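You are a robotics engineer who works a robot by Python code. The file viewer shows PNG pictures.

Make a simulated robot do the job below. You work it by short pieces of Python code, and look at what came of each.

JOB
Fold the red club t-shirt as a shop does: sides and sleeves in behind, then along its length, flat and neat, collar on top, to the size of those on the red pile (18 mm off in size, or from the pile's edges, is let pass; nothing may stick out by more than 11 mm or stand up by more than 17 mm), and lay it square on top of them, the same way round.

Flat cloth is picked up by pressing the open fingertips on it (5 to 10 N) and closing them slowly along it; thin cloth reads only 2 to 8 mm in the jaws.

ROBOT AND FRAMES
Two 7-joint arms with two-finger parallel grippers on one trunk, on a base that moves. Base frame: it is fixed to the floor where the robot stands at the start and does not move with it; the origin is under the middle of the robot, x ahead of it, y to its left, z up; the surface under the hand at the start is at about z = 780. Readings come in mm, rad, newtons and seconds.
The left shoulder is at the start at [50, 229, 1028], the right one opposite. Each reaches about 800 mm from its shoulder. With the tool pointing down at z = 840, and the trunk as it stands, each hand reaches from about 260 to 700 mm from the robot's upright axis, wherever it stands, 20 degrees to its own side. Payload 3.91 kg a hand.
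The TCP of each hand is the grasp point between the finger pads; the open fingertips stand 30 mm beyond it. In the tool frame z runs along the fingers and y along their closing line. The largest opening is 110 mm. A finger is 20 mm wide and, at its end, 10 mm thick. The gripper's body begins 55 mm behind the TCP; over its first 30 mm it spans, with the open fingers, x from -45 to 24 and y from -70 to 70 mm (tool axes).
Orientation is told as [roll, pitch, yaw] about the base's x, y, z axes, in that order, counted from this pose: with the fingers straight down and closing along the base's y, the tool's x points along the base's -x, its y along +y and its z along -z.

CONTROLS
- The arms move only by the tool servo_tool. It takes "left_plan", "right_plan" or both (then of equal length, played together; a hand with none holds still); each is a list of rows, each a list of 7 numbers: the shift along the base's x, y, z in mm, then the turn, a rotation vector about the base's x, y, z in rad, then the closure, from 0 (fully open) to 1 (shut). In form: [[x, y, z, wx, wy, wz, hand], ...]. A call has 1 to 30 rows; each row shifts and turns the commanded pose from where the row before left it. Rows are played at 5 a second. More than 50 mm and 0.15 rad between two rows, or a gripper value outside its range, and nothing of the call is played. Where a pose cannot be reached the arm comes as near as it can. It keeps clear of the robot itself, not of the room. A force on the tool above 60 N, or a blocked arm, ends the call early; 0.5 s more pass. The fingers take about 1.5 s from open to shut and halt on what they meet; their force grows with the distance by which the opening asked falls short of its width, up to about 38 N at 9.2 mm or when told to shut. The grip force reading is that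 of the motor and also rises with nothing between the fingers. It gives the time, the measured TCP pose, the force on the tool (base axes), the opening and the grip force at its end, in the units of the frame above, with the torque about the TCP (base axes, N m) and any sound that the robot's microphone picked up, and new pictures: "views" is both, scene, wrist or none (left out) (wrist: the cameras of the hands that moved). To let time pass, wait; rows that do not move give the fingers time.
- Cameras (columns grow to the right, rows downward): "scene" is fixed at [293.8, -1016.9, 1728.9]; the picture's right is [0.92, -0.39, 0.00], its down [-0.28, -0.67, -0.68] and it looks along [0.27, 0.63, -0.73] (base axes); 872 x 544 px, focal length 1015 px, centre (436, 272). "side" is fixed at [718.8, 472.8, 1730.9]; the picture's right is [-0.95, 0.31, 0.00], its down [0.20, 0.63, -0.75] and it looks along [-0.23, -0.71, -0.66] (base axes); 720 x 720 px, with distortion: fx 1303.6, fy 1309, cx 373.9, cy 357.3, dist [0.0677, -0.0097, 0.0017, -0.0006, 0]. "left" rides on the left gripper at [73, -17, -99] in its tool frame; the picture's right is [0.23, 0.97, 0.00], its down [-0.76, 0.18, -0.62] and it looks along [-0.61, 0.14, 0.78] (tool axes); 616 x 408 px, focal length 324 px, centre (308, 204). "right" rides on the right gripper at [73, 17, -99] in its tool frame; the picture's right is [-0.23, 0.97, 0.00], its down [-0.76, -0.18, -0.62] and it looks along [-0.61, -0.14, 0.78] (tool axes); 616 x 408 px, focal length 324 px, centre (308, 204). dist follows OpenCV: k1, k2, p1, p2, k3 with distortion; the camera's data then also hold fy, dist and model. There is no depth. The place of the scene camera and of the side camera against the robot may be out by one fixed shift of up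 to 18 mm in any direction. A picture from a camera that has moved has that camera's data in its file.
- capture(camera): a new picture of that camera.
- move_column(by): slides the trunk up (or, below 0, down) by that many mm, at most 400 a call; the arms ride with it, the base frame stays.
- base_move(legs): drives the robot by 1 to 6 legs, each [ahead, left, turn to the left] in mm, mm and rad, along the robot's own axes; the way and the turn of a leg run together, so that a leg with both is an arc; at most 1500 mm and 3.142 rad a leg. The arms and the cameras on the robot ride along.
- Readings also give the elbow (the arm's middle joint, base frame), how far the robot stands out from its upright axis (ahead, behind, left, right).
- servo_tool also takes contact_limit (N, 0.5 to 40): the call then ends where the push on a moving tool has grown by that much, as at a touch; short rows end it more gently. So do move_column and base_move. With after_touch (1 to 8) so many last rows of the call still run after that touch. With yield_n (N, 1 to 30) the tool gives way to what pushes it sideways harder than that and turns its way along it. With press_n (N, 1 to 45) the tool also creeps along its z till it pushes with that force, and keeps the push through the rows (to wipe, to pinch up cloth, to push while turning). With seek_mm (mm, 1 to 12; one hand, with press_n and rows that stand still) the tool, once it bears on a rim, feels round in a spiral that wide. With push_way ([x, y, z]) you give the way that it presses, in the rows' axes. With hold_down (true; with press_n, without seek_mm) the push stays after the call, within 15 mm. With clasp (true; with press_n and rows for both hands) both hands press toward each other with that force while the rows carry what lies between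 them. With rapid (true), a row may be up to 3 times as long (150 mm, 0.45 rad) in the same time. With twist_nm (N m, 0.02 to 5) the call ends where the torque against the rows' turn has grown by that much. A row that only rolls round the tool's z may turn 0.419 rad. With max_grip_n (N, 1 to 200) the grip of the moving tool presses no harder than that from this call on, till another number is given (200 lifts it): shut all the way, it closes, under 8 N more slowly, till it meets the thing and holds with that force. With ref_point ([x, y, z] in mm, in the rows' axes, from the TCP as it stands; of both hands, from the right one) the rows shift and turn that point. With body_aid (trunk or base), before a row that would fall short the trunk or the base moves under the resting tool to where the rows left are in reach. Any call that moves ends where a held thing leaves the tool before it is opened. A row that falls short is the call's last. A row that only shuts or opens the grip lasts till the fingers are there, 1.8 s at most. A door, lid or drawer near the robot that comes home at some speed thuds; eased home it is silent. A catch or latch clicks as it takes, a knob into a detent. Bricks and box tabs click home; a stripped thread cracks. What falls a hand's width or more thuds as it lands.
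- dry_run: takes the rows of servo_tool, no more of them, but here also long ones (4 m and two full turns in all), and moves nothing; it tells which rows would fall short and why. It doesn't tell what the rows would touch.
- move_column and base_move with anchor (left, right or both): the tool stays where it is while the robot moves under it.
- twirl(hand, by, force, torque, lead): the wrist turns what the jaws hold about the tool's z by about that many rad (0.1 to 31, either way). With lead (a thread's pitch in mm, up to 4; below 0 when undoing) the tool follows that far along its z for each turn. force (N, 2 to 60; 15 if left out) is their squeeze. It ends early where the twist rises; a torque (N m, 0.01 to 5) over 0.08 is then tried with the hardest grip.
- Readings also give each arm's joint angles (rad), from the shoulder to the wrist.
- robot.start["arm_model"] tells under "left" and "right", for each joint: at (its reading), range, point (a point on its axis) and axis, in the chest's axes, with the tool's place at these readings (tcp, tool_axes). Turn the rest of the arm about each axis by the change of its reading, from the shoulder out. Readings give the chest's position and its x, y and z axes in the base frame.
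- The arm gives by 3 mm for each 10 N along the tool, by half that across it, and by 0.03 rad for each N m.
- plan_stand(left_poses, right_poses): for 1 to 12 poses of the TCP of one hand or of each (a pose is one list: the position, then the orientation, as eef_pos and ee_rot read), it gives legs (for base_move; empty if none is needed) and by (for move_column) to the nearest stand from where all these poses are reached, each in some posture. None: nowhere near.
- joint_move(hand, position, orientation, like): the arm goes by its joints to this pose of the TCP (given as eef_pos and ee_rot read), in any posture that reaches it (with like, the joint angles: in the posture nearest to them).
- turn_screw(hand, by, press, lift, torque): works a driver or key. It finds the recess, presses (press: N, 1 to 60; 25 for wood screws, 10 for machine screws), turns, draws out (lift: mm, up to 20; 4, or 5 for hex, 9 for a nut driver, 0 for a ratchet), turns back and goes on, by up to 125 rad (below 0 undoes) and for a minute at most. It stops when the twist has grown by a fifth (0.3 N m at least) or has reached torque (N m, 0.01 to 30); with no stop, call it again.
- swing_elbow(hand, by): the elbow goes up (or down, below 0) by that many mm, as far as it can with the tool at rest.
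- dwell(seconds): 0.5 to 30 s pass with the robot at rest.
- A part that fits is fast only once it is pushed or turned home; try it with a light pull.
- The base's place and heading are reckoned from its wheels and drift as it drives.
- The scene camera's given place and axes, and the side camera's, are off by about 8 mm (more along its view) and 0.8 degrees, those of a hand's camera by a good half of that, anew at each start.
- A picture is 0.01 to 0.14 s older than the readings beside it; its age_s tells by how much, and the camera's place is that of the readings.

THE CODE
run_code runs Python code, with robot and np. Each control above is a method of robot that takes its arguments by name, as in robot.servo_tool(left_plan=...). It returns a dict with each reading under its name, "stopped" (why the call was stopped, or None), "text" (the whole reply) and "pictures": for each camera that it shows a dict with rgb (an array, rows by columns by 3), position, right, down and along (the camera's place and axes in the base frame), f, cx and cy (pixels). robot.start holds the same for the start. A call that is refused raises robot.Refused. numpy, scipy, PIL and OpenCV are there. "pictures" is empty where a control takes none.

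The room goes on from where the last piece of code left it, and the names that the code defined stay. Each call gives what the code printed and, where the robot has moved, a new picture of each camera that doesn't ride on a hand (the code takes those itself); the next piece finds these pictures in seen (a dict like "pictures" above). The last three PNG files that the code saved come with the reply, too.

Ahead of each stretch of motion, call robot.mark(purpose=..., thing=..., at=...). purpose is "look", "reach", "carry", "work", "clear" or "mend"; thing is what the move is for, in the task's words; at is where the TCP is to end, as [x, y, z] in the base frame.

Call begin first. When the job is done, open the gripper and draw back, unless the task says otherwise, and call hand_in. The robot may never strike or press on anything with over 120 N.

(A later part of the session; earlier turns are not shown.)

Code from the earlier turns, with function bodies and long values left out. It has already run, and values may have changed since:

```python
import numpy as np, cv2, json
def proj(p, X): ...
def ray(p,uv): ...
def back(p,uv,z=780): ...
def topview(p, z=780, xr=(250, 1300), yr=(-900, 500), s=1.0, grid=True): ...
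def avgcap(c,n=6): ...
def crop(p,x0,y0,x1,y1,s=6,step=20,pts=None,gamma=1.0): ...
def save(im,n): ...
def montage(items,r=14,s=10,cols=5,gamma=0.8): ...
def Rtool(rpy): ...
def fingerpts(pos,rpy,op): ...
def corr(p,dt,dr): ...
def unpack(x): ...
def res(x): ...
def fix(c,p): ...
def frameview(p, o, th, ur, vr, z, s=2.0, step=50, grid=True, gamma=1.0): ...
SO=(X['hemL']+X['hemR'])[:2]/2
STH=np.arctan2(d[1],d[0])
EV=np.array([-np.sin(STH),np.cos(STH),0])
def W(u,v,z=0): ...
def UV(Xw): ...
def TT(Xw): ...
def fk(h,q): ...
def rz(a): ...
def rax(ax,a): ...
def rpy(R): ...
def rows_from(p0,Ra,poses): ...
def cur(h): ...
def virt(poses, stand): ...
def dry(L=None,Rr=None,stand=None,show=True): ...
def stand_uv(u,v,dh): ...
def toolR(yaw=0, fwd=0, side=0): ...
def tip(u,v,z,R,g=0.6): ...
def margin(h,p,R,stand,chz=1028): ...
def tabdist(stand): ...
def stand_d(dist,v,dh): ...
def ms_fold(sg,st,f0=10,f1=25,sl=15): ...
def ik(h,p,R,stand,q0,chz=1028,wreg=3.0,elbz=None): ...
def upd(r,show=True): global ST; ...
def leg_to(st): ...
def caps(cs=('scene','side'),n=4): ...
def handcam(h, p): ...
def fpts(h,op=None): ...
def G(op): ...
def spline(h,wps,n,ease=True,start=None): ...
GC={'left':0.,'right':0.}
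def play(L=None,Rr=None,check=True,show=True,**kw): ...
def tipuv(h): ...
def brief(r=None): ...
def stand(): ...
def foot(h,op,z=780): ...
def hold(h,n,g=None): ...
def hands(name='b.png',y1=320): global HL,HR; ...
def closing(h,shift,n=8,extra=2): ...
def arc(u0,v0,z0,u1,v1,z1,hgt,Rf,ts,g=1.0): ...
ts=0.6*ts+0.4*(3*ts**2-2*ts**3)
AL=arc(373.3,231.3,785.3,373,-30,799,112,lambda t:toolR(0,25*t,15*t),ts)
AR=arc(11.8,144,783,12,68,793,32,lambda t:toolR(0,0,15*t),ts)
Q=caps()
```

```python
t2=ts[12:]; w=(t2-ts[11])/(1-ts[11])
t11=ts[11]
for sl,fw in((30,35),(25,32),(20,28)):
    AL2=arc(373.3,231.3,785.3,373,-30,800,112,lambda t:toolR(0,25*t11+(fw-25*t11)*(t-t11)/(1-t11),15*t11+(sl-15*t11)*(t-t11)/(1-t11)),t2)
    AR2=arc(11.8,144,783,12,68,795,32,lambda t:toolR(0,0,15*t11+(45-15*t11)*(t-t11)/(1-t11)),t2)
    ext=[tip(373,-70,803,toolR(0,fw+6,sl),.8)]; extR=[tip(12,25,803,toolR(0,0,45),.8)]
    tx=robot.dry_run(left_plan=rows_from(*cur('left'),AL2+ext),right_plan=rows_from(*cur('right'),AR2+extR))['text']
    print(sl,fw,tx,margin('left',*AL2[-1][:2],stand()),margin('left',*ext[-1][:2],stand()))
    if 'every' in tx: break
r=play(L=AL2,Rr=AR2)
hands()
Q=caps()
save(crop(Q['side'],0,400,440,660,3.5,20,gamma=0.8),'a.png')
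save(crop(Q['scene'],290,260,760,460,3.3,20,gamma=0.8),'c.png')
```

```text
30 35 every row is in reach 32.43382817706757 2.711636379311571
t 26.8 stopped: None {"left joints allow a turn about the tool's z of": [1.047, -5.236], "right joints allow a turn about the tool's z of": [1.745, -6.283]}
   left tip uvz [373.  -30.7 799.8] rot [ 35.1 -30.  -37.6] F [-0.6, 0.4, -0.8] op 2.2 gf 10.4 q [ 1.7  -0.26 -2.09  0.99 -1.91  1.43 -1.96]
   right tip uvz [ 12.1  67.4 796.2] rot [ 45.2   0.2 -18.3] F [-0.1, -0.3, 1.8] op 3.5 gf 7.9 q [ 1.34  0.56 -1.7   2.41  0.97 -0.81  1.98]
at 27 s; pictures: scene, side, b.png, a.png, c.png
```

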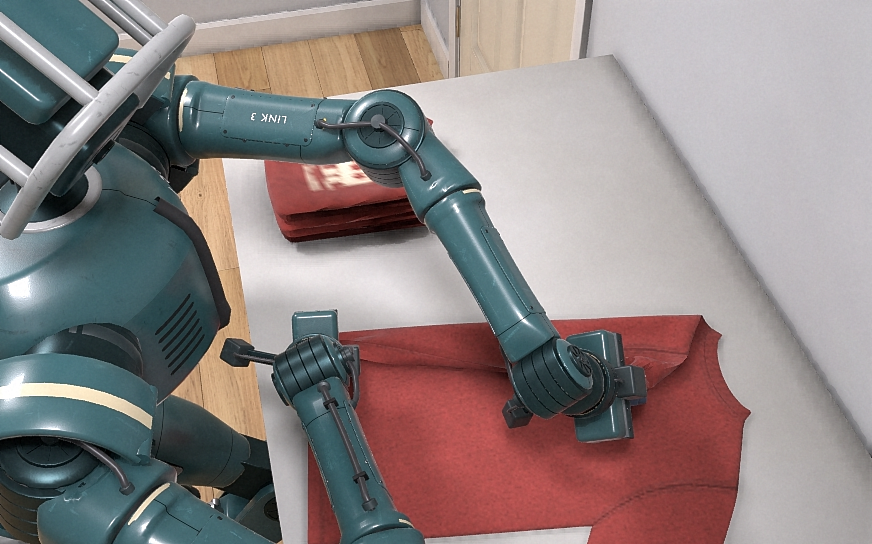

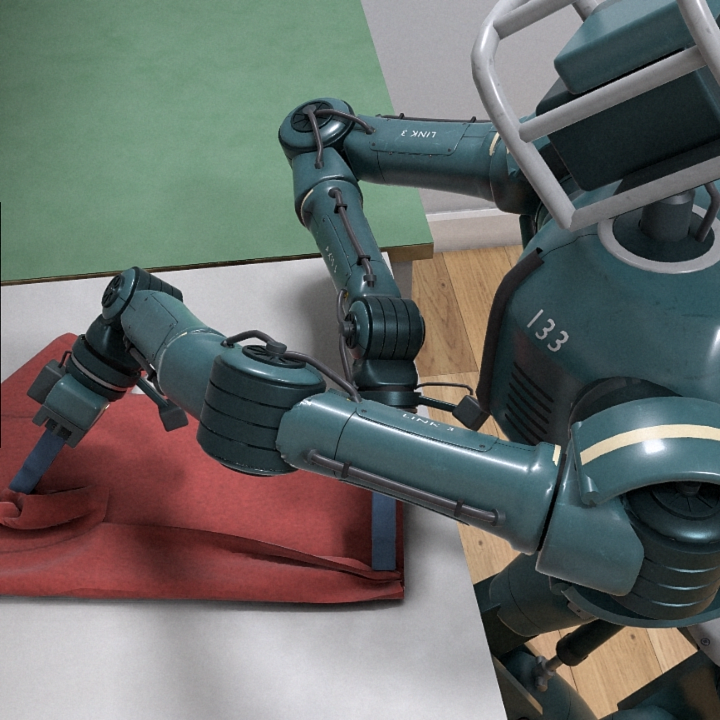

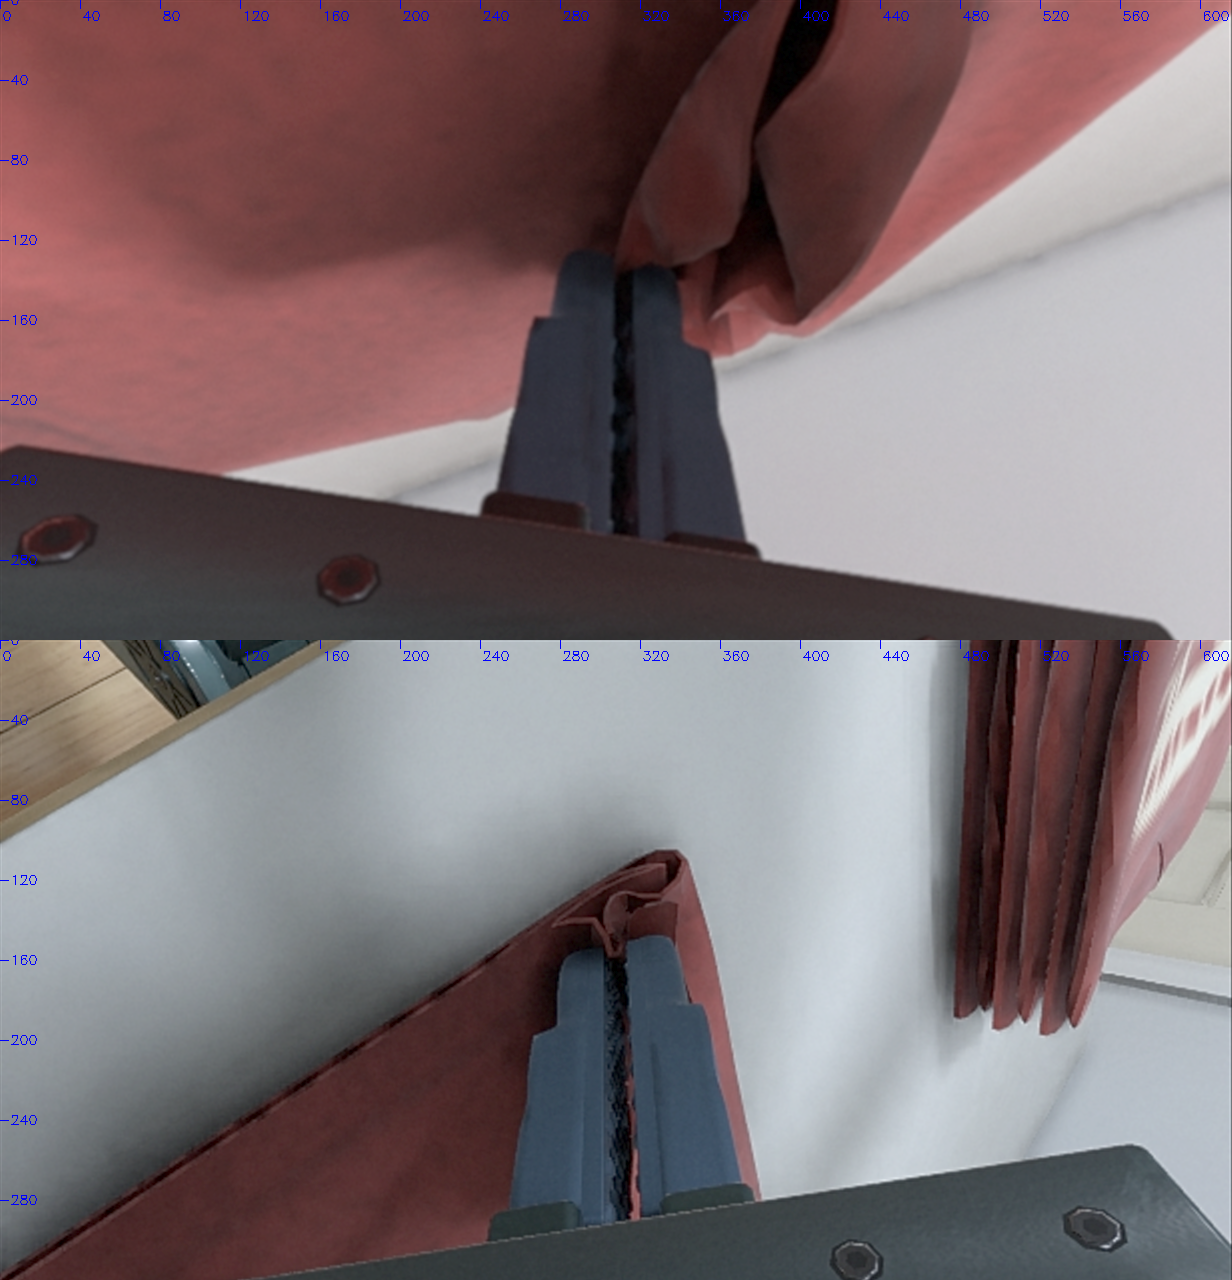

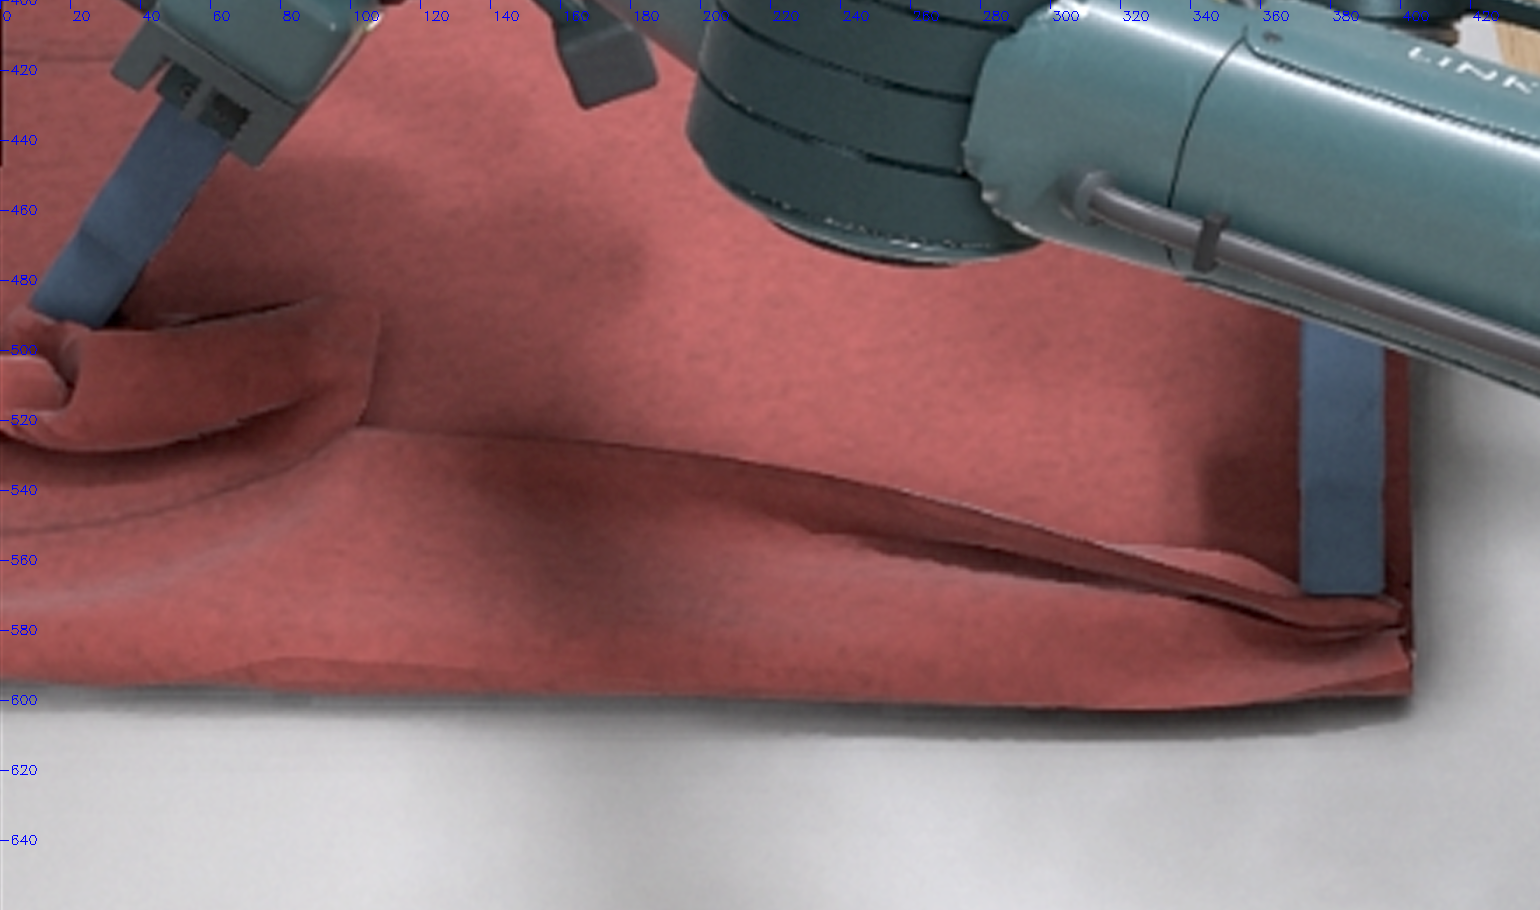

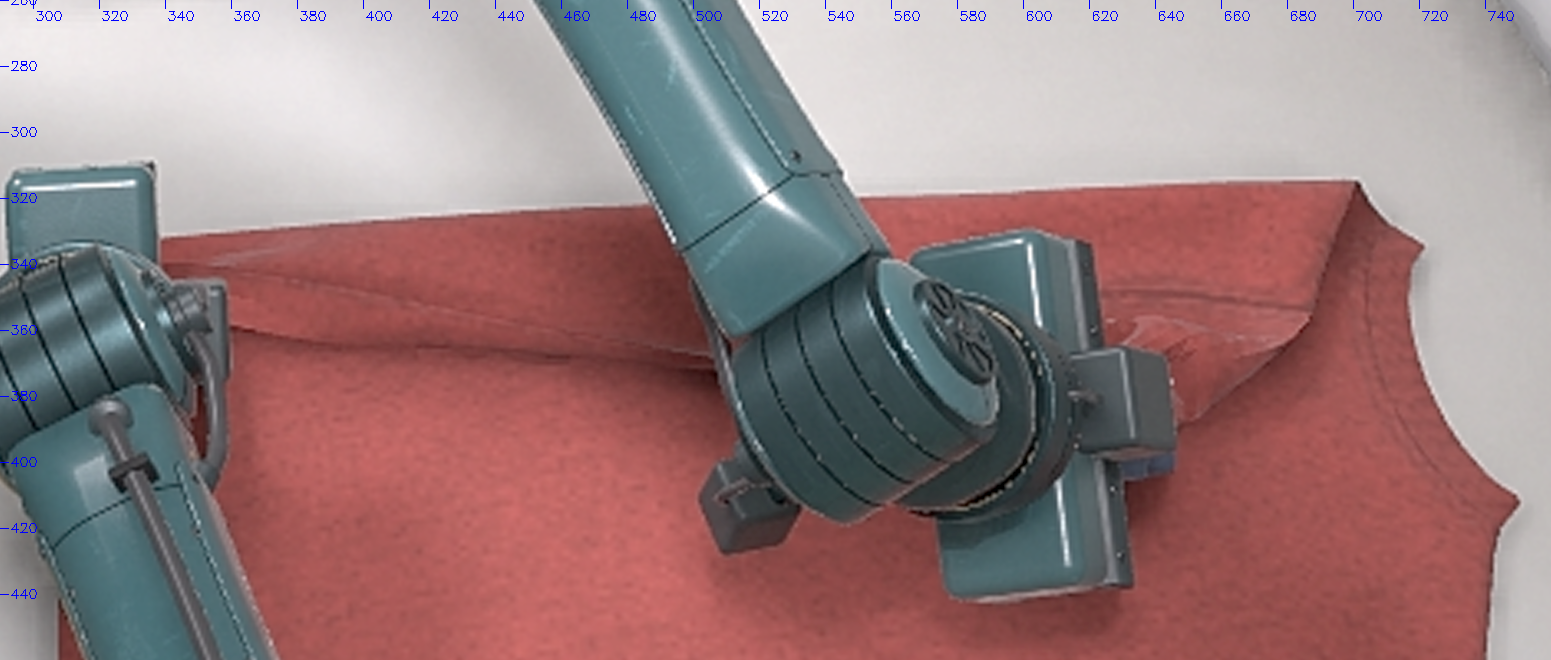

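```python
def redmask(im):
    f=im.astype(float); return (f[...,0]-0.5*(f[...,1]+f[...,2]))/(f.sum(-1)/3+15)
def edge_scan(p,o,th,us,v0,v1,z,thr=0.28):
    # first red crossing going from v0 to v1
    eu=np.array([np.cos(th),np.sin(th)]); ev=np.array([-np.sin(th),np.cos(th)])
    m=redmask(p['rgb']).astype(np.float32); out=[]
    vs=np.linspace(v0,v1,int(abs(v1-v0)*4)+1)
    for u in us:
        XY=np.asarray(o)[:2]+u*eu+vs[:,None]*ev
        uv=proj(p,np.c_[XY,np.full(len(vs),z)]).astype(np.float32)
        val=cv2.remap(m,uv[None,:,0],uv[None,:,1],cv2.INTER_LINEAR)[0]
        i=np.argmax(val>thr); out.append(vs[i] if val[i]>thr else np.nan)
    return np.array(out)
us=np.arange(10,480,40); print(us)
for z in(783,790):
    print(z,'scene',edge_scan(Q['scene'],SO,STH,us,170,40,z)); print(z,'side ',edge_scan(Q['side'],SO,STH,us,170,40,z))
print('right edge',edge_scan(Q['scene'],SO,STH,us,-190,-100,780))
print(UV(back(Q['scene'],(721.5,335),780.3)))
save(np.hstack([frameview(Q['scene'],SO,STH,(-30,530),(-120,160),786,2.3,20),frameview(Q['side'],SO,STH,(-30,530),(-120,160),786,2.3,20)]),'a.png')
```

```text
[ 10  50  90 130 170 210 250 290 330 370 410 450]
783 scene [   nan 105.   105.5  106.   106.25 105.      nan    nan 100.    99.25  98.25  96.  ]
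783 side  [ 96.25 101.   101.25  99.25  98.    97.25  97.    96.5   94.75  83.      nan    nan]
790 scene [   nan  99.    99.5  100.   100.25  99.      nan    nan  93.75  93.25  92.25  89.75]
790 side  [101.75 106.5  106.75 105.   103.5  102.75 102.5  102.   100.25  76.75    nan    nan]
right edge [-175.25     nan -139.   -178.75 -178.75 -178.75 -178.75 -190.   -190.   -190.   -190.   -165.  ]
[499.87  61.63 780.3 ]
at 27 s; pictures: a.png
```

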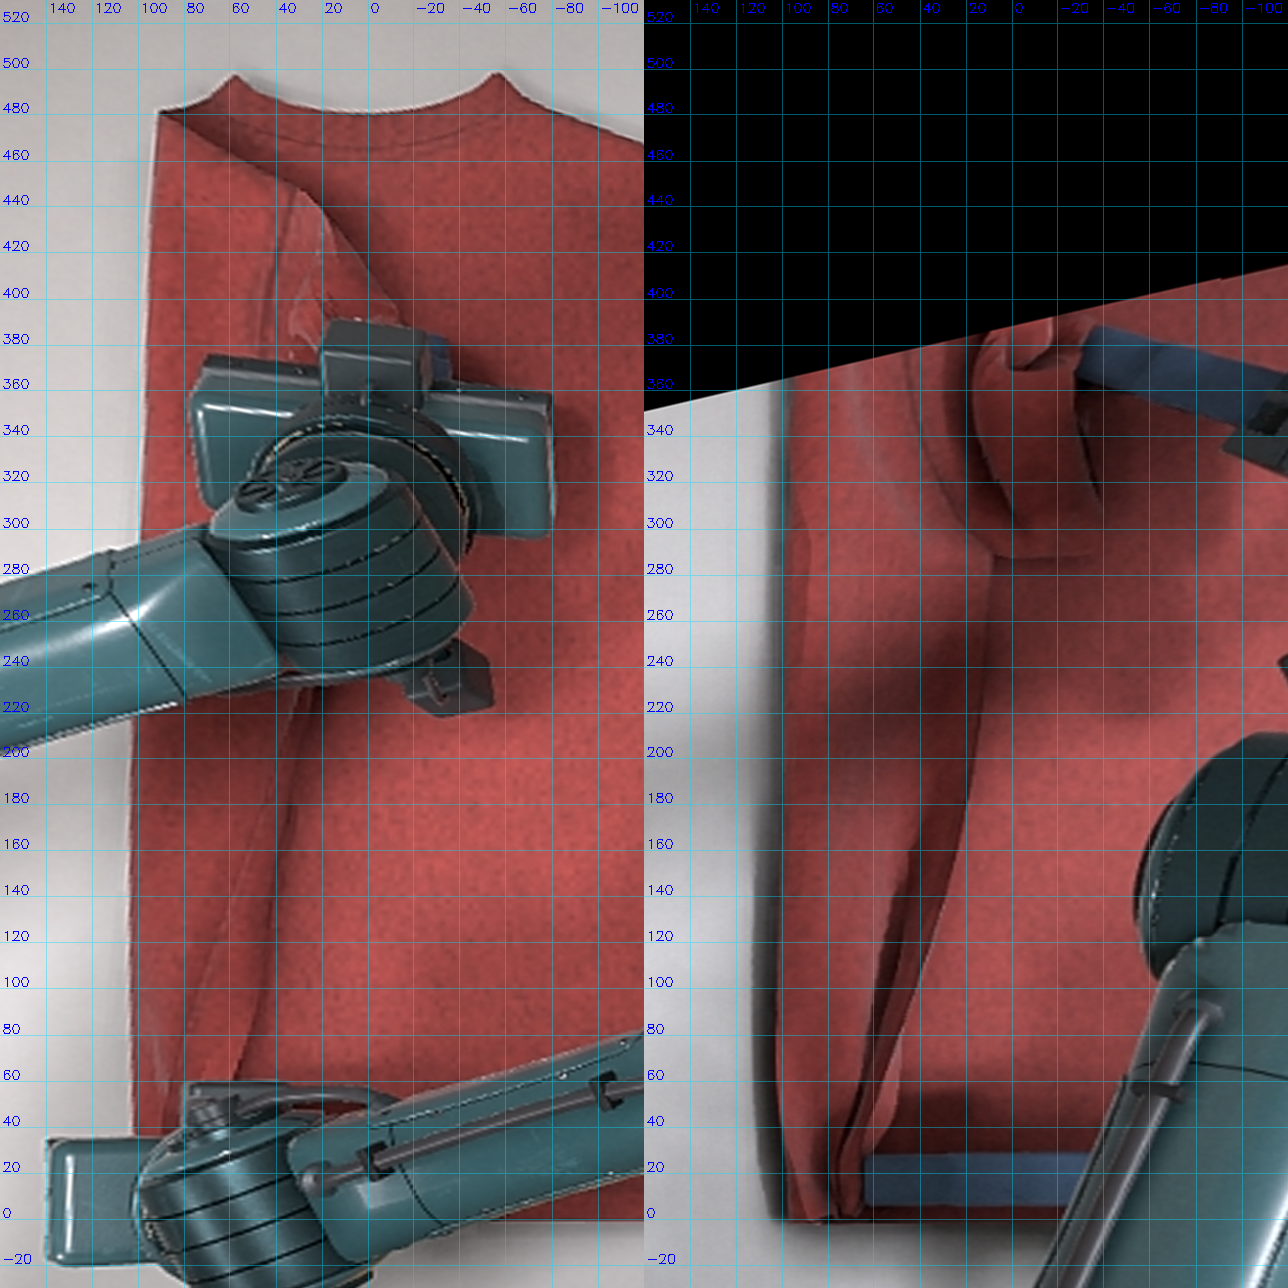

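```python
r=play(L=spline('left',[tip(377,-17,802,toolR(0,32,32),1)],4),Rr=spline('right',[tip(12,71,799,toolR(0,0,45),1)],4))
Q=caps()
print(edge_scan(Q['scene'],SO,STH,us,170,40,786.5))
hands()
save(crop(Q['scene'],290,260,760,460,3.3,20,gamma=0.8),'c.png')
```

```text
t 28.2 stopped: None {"left joints allow a turn about the tool's z of": [0.873, -5.236], "right joints allow a turn about the tool's z of": [1.745, -6.283]}
   left tip uvz [376.9 -16.6 801.3] rot [ 36.2 -26.8 -36.2] F [-0.7, -0.1, -1.5] op 2.2 gf 10.9 q [ 1.7  -0.26 -2.09  0.93 -1.87  1.46 -2.04]
   right tip uvz [ 11.5  71.2 798. ] rot [ 45.   -0.2 -17.9] F [0.3, -0.3, 0.4] op 3.5 gf 8.4 q [ 1.34  0.54 -1.69  2.41  0.97 -0.82  1.98]
[   nan 101.75 102.25 103.5  103.25 102.      nan    nan  97.5   96.5   95.5   93.  ]
at 28 s; pictures: scene, side, b.png, c.png
```

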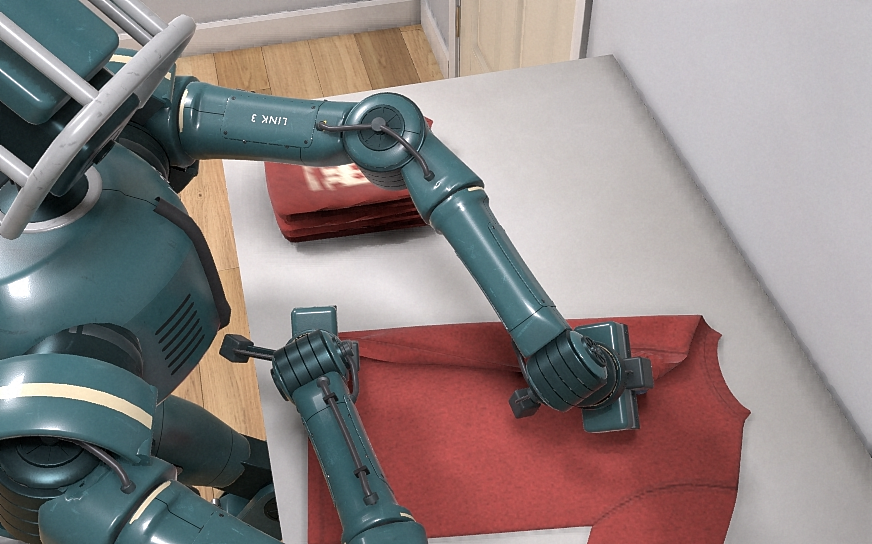

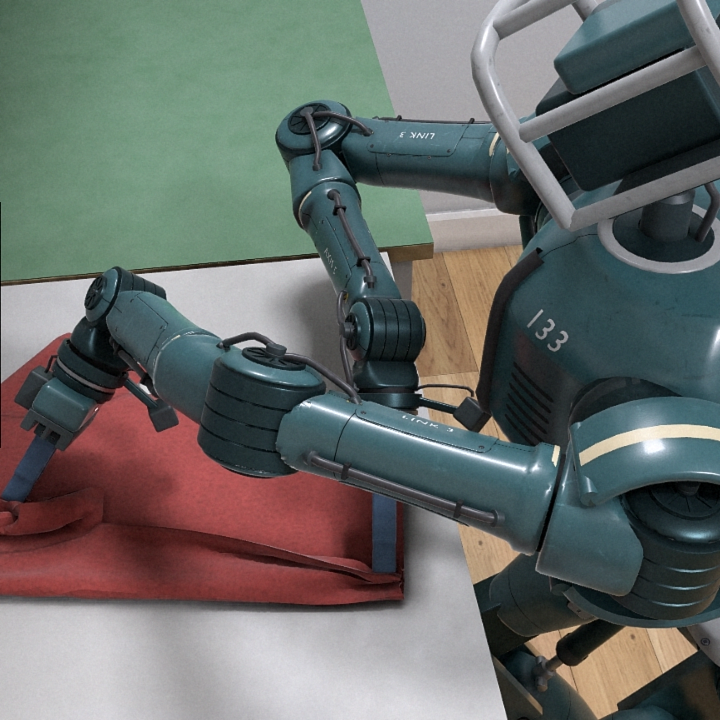

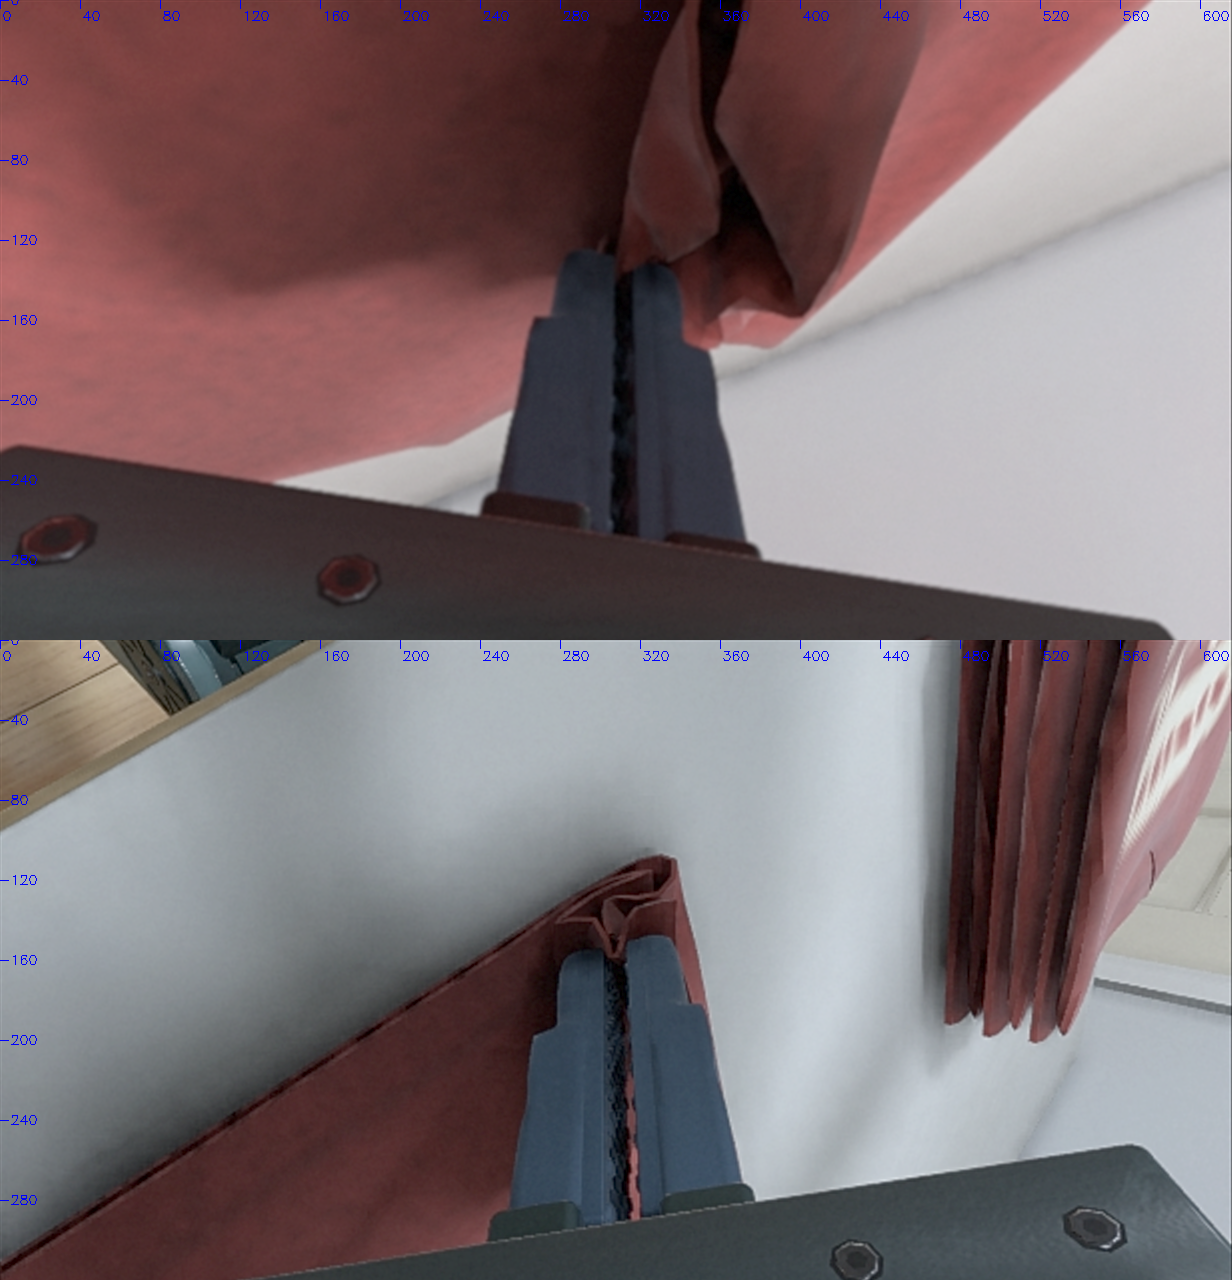

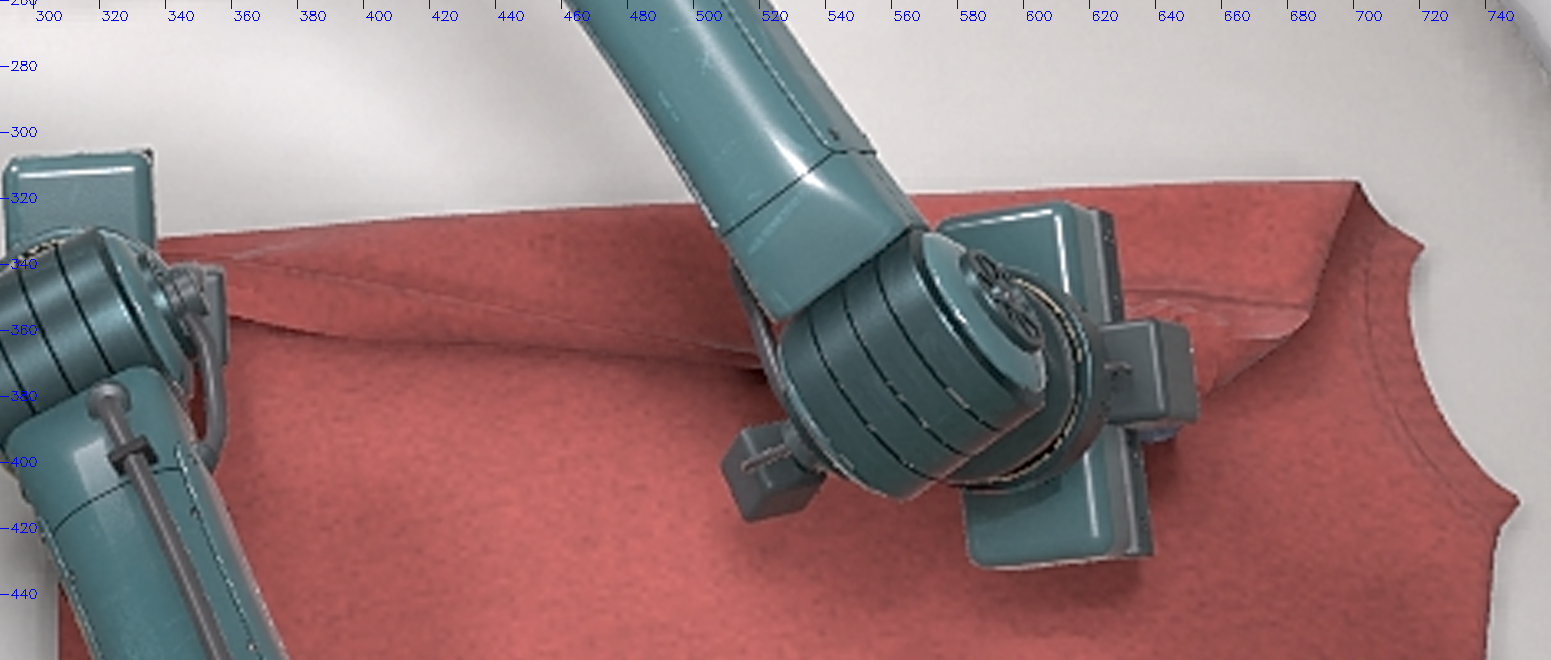

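```python
robot.mark(purpose='clear',thing='left side and sleeve of the red t-shirt',at=[float(x) for x in W(360,-75,840)])
Lp=[tip(377,-20,804,toolR(0,32,32),G(14)),tip(377,-24,805,toolR(0,32,32),G(22)),tip(377,-29,805,toolR(0,33,32),G(22)),tip(376,-37,805,toolR(0,34,31),G(22)),tip(374,-47,806,toolR(0,35,30),G(22)),tip(371,-58,808,toolR(0,36,28),G(22)),tip(366,-70,812,toolR(0,36,25),G(22)),tip(358,-80,822,toolR(0,36,21),G(22)),tip(348,-85,840,toolR(0,35,16),G(22))]
Rp=[tip(12,v,z,toolR(0,0,s),G(o)) for v,z,s,o in((69,801,45,14),(66,803,45,22),(62,803,44,22),(55,803,42,22),(46,802,39,22),(36,802,35,22),(25,804,30,22),(14,814,24,22),(4,832,18,22))]
r=play(L=Lp,Rr=Rp)
hands()
Q=caps()
save(crop(Q['side'],0,400,440,660,3.5,20,gamma=0.8),'a.png')
save(crop(Q['scene'],290,260,760,460,3.3,20,gamma=0.8),'c.png')
```

```text
t 30.6 stopped: None {"left joints allow a turn about the tool's z of": [1.047, -5.236], "right joints allow a turn about the tool's z of": [1.047, -4.887]}
   left tip uvz [348.7 -85.4 840.9] rot [ 19.8 -33.2 -29.6] F [-0.8, 0.2, -0.7] op 22.4 gf 0.1 q [ 1.75 -0.23 -1.89  1.08 -1.91  1.43 -1.86]
   right tip uvz [ 12.5   4.1 831.9] rot [ 18.4  -0.1 -18.5] F [0.0, 0.0, -0.2] op 21.8 gf 0.0 q [ 1.68  0.46 -1.61  2.4   1.52 -1.2   1.97]
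at 31 s; pictures: scene, side, b.png, a.png, c.png
```

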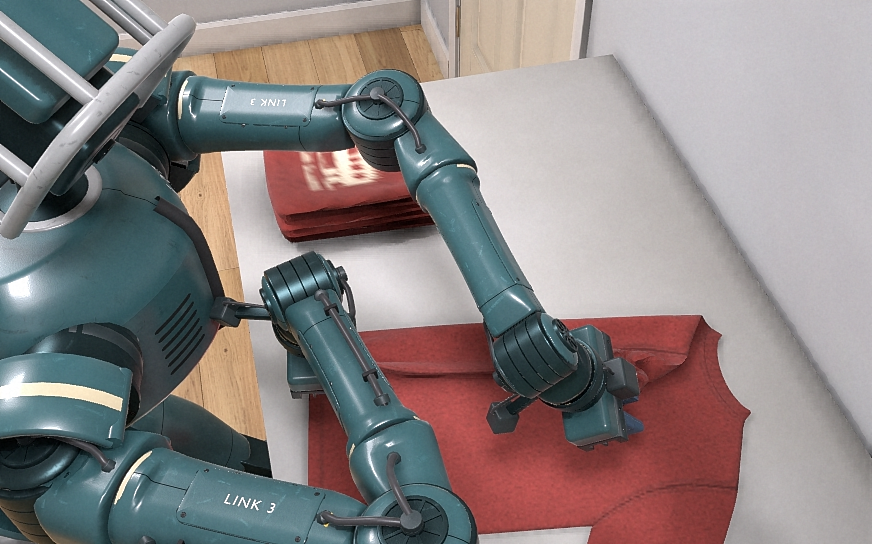

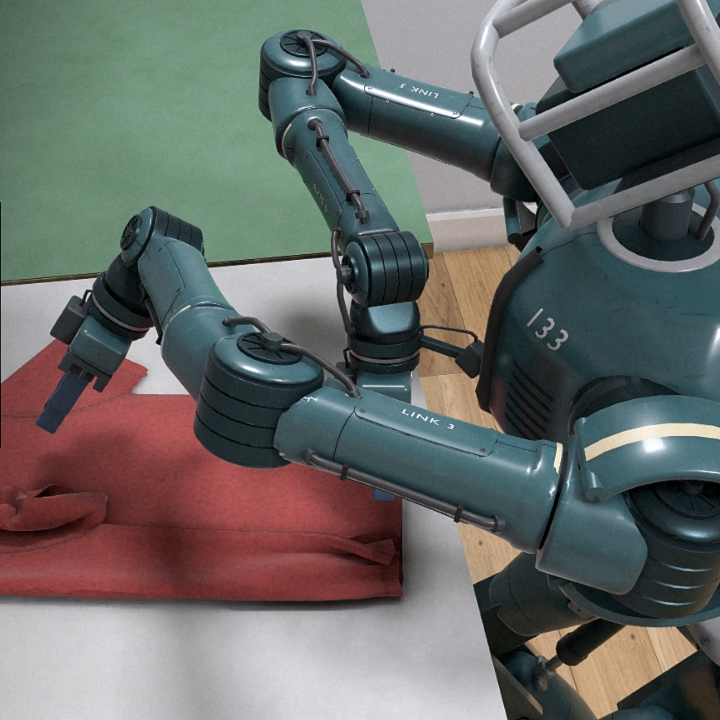

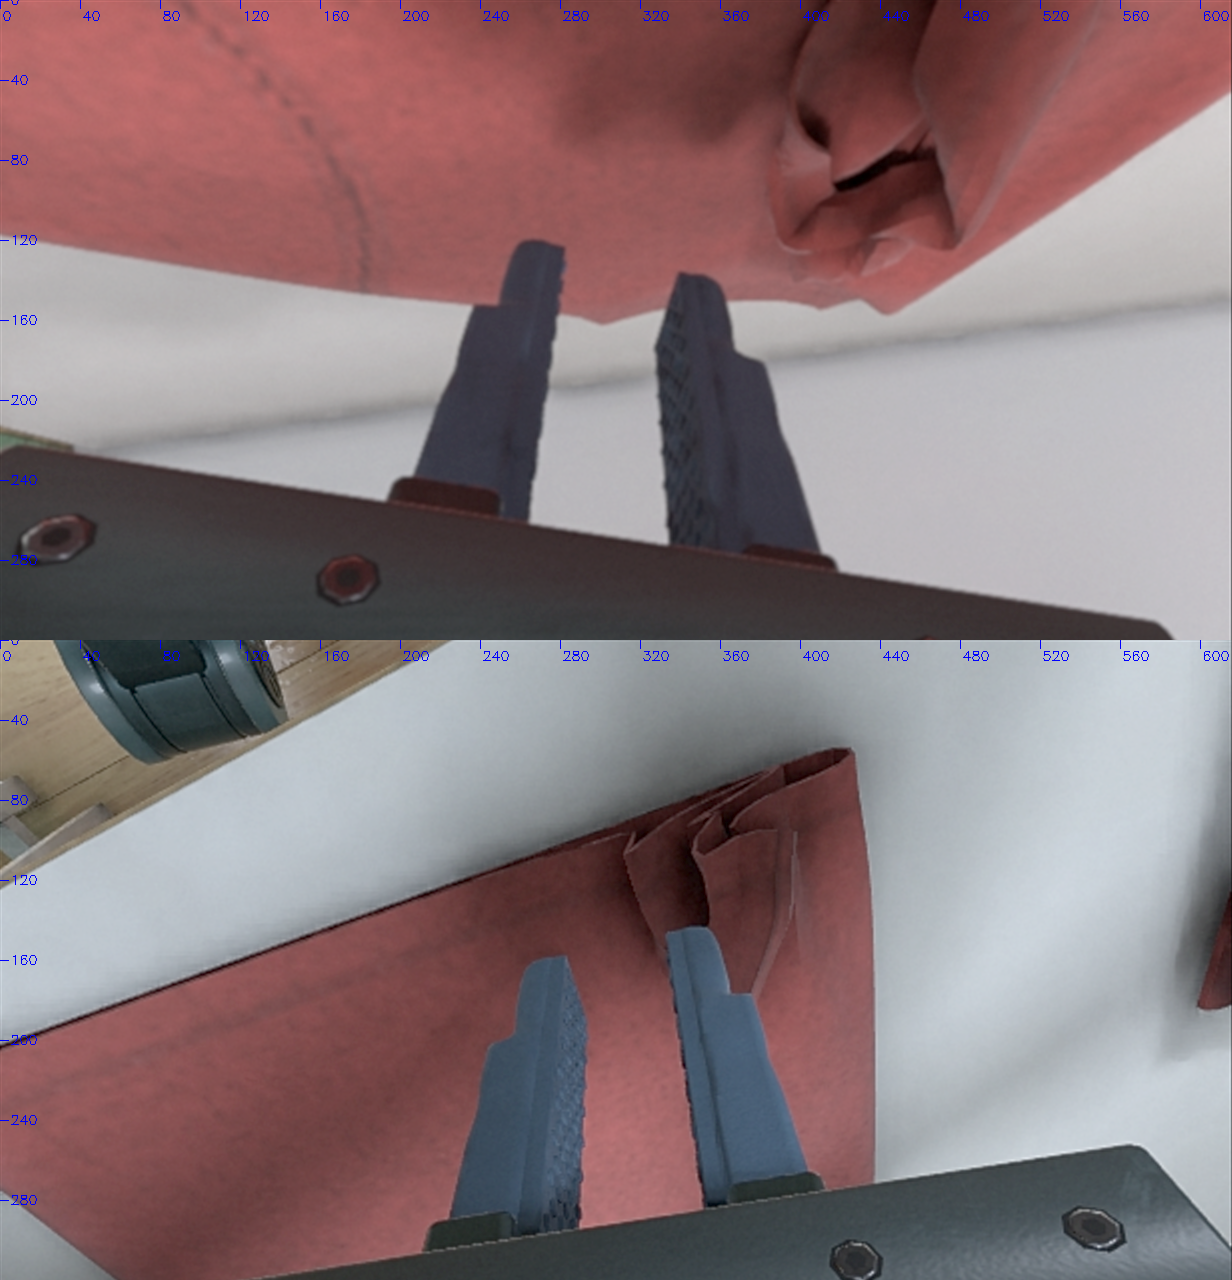

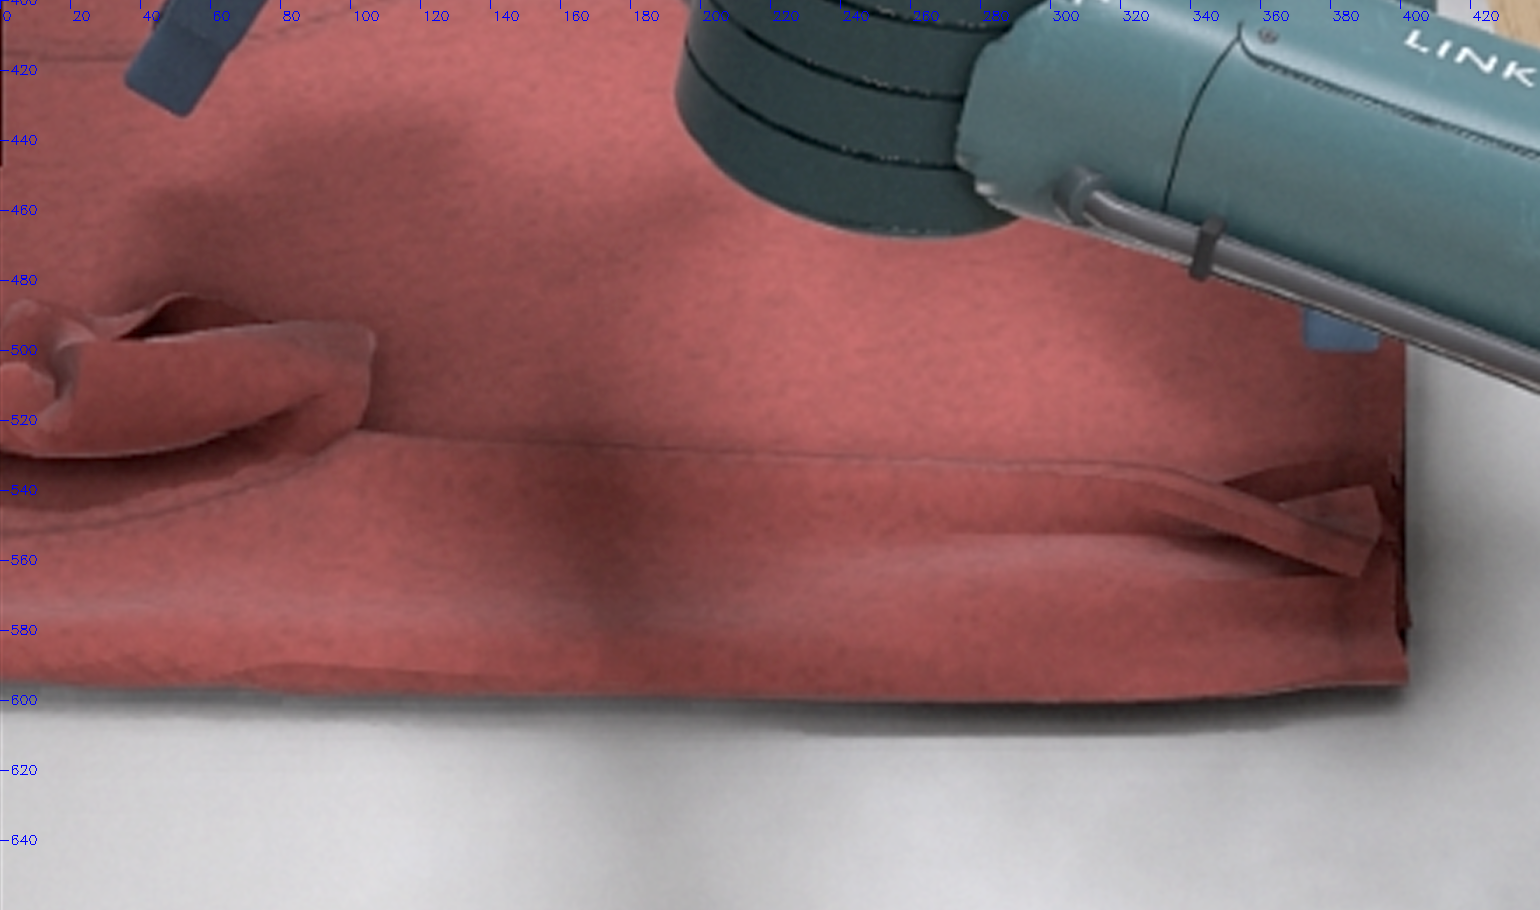

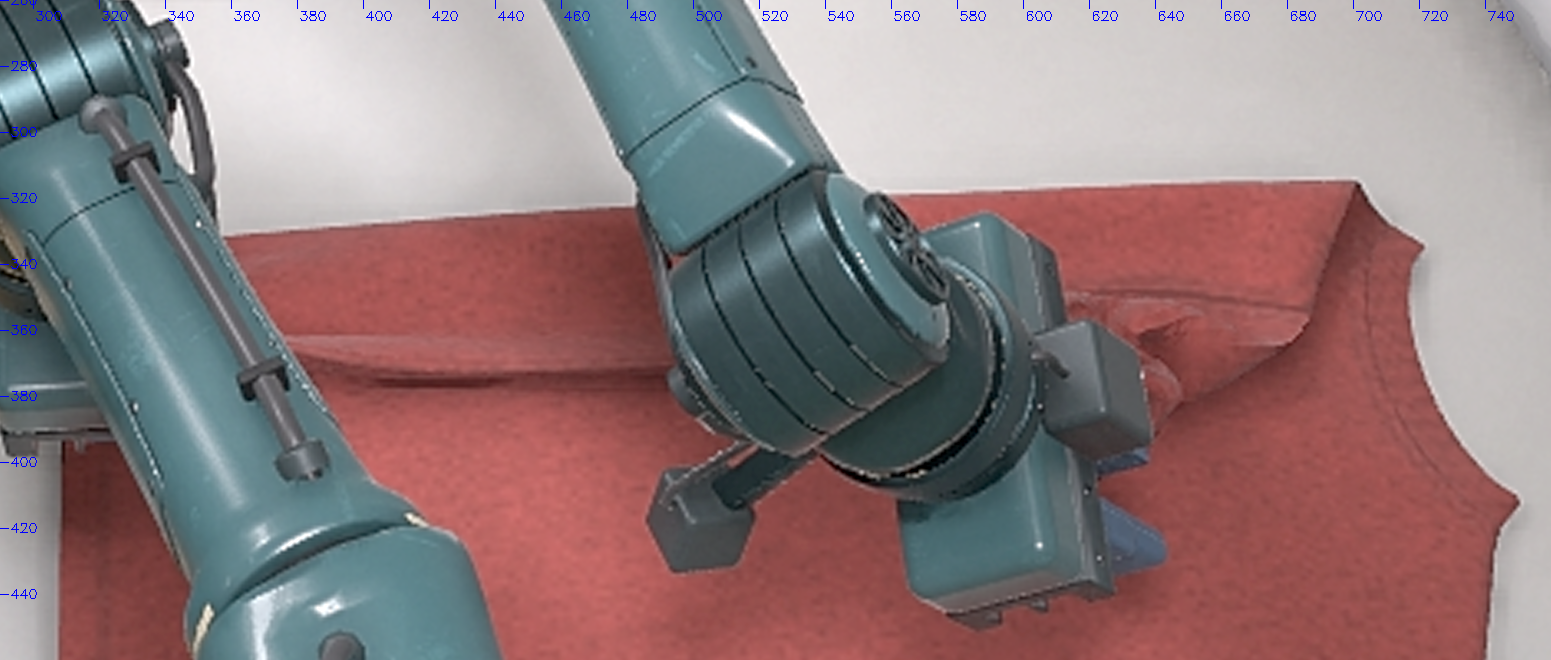

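```python
robot.mark(purpose='mend',thing='bunched cuff and hem corner of the red t-shirt',at=[float(x) for x in W(365,50,825)])
r=play(L=spline('left',[tip(355,-20,850,toolR(0,22,5),G(8)),tip(365,52,825,toolR(0,8,0),G(3))],8),Rr=spline('right',[tip(14,45,835,toolR(0,0,6),G(8)),tip(15,80,815,toolR(0,0,0),G(3))],8))
hands()
Q=caps()
save(np.hstack([frameview(Q['scene'],SO,STH,(240,520),(-100,120),790,3.3,20,gamma=0.8),frameview(HL,SO,STH,(240,520),(-100,120),790,3.3,20,gamma=0.8)]),'a.png')
save(crop(Q['scene'],520,280,760,460,6,20,gamma=0.8),'c.png')
```

```text
t 33.2 stopped: None {"left joints allow a turn about the tool's z of": [0.698, -5.236], "right joints allow a turn about the tool's z of": [1.047, -4.887]}
   left tip uvz [364.4  52.1 825.1] rot [  0.   -7.9 -18.2] F [0.0, 0.1, -0.1] op 2.6 gf 0.1 q [ 1.66  0.2  -1.69  1.07 -1.55  1.44 -2.27]
   right tip uvz [ 15.2  80.4 815.4] rot [ -0.3   0.1 -18.3] F [0.0, 0.0, -0.3] op 11.2 gf 0.1 q [ 1.76 -0.05 -1.67  1.96  1.71 -1.41  2.  ]
at 33 s; pictures: scene, side, b.png, a.png, c.png
```

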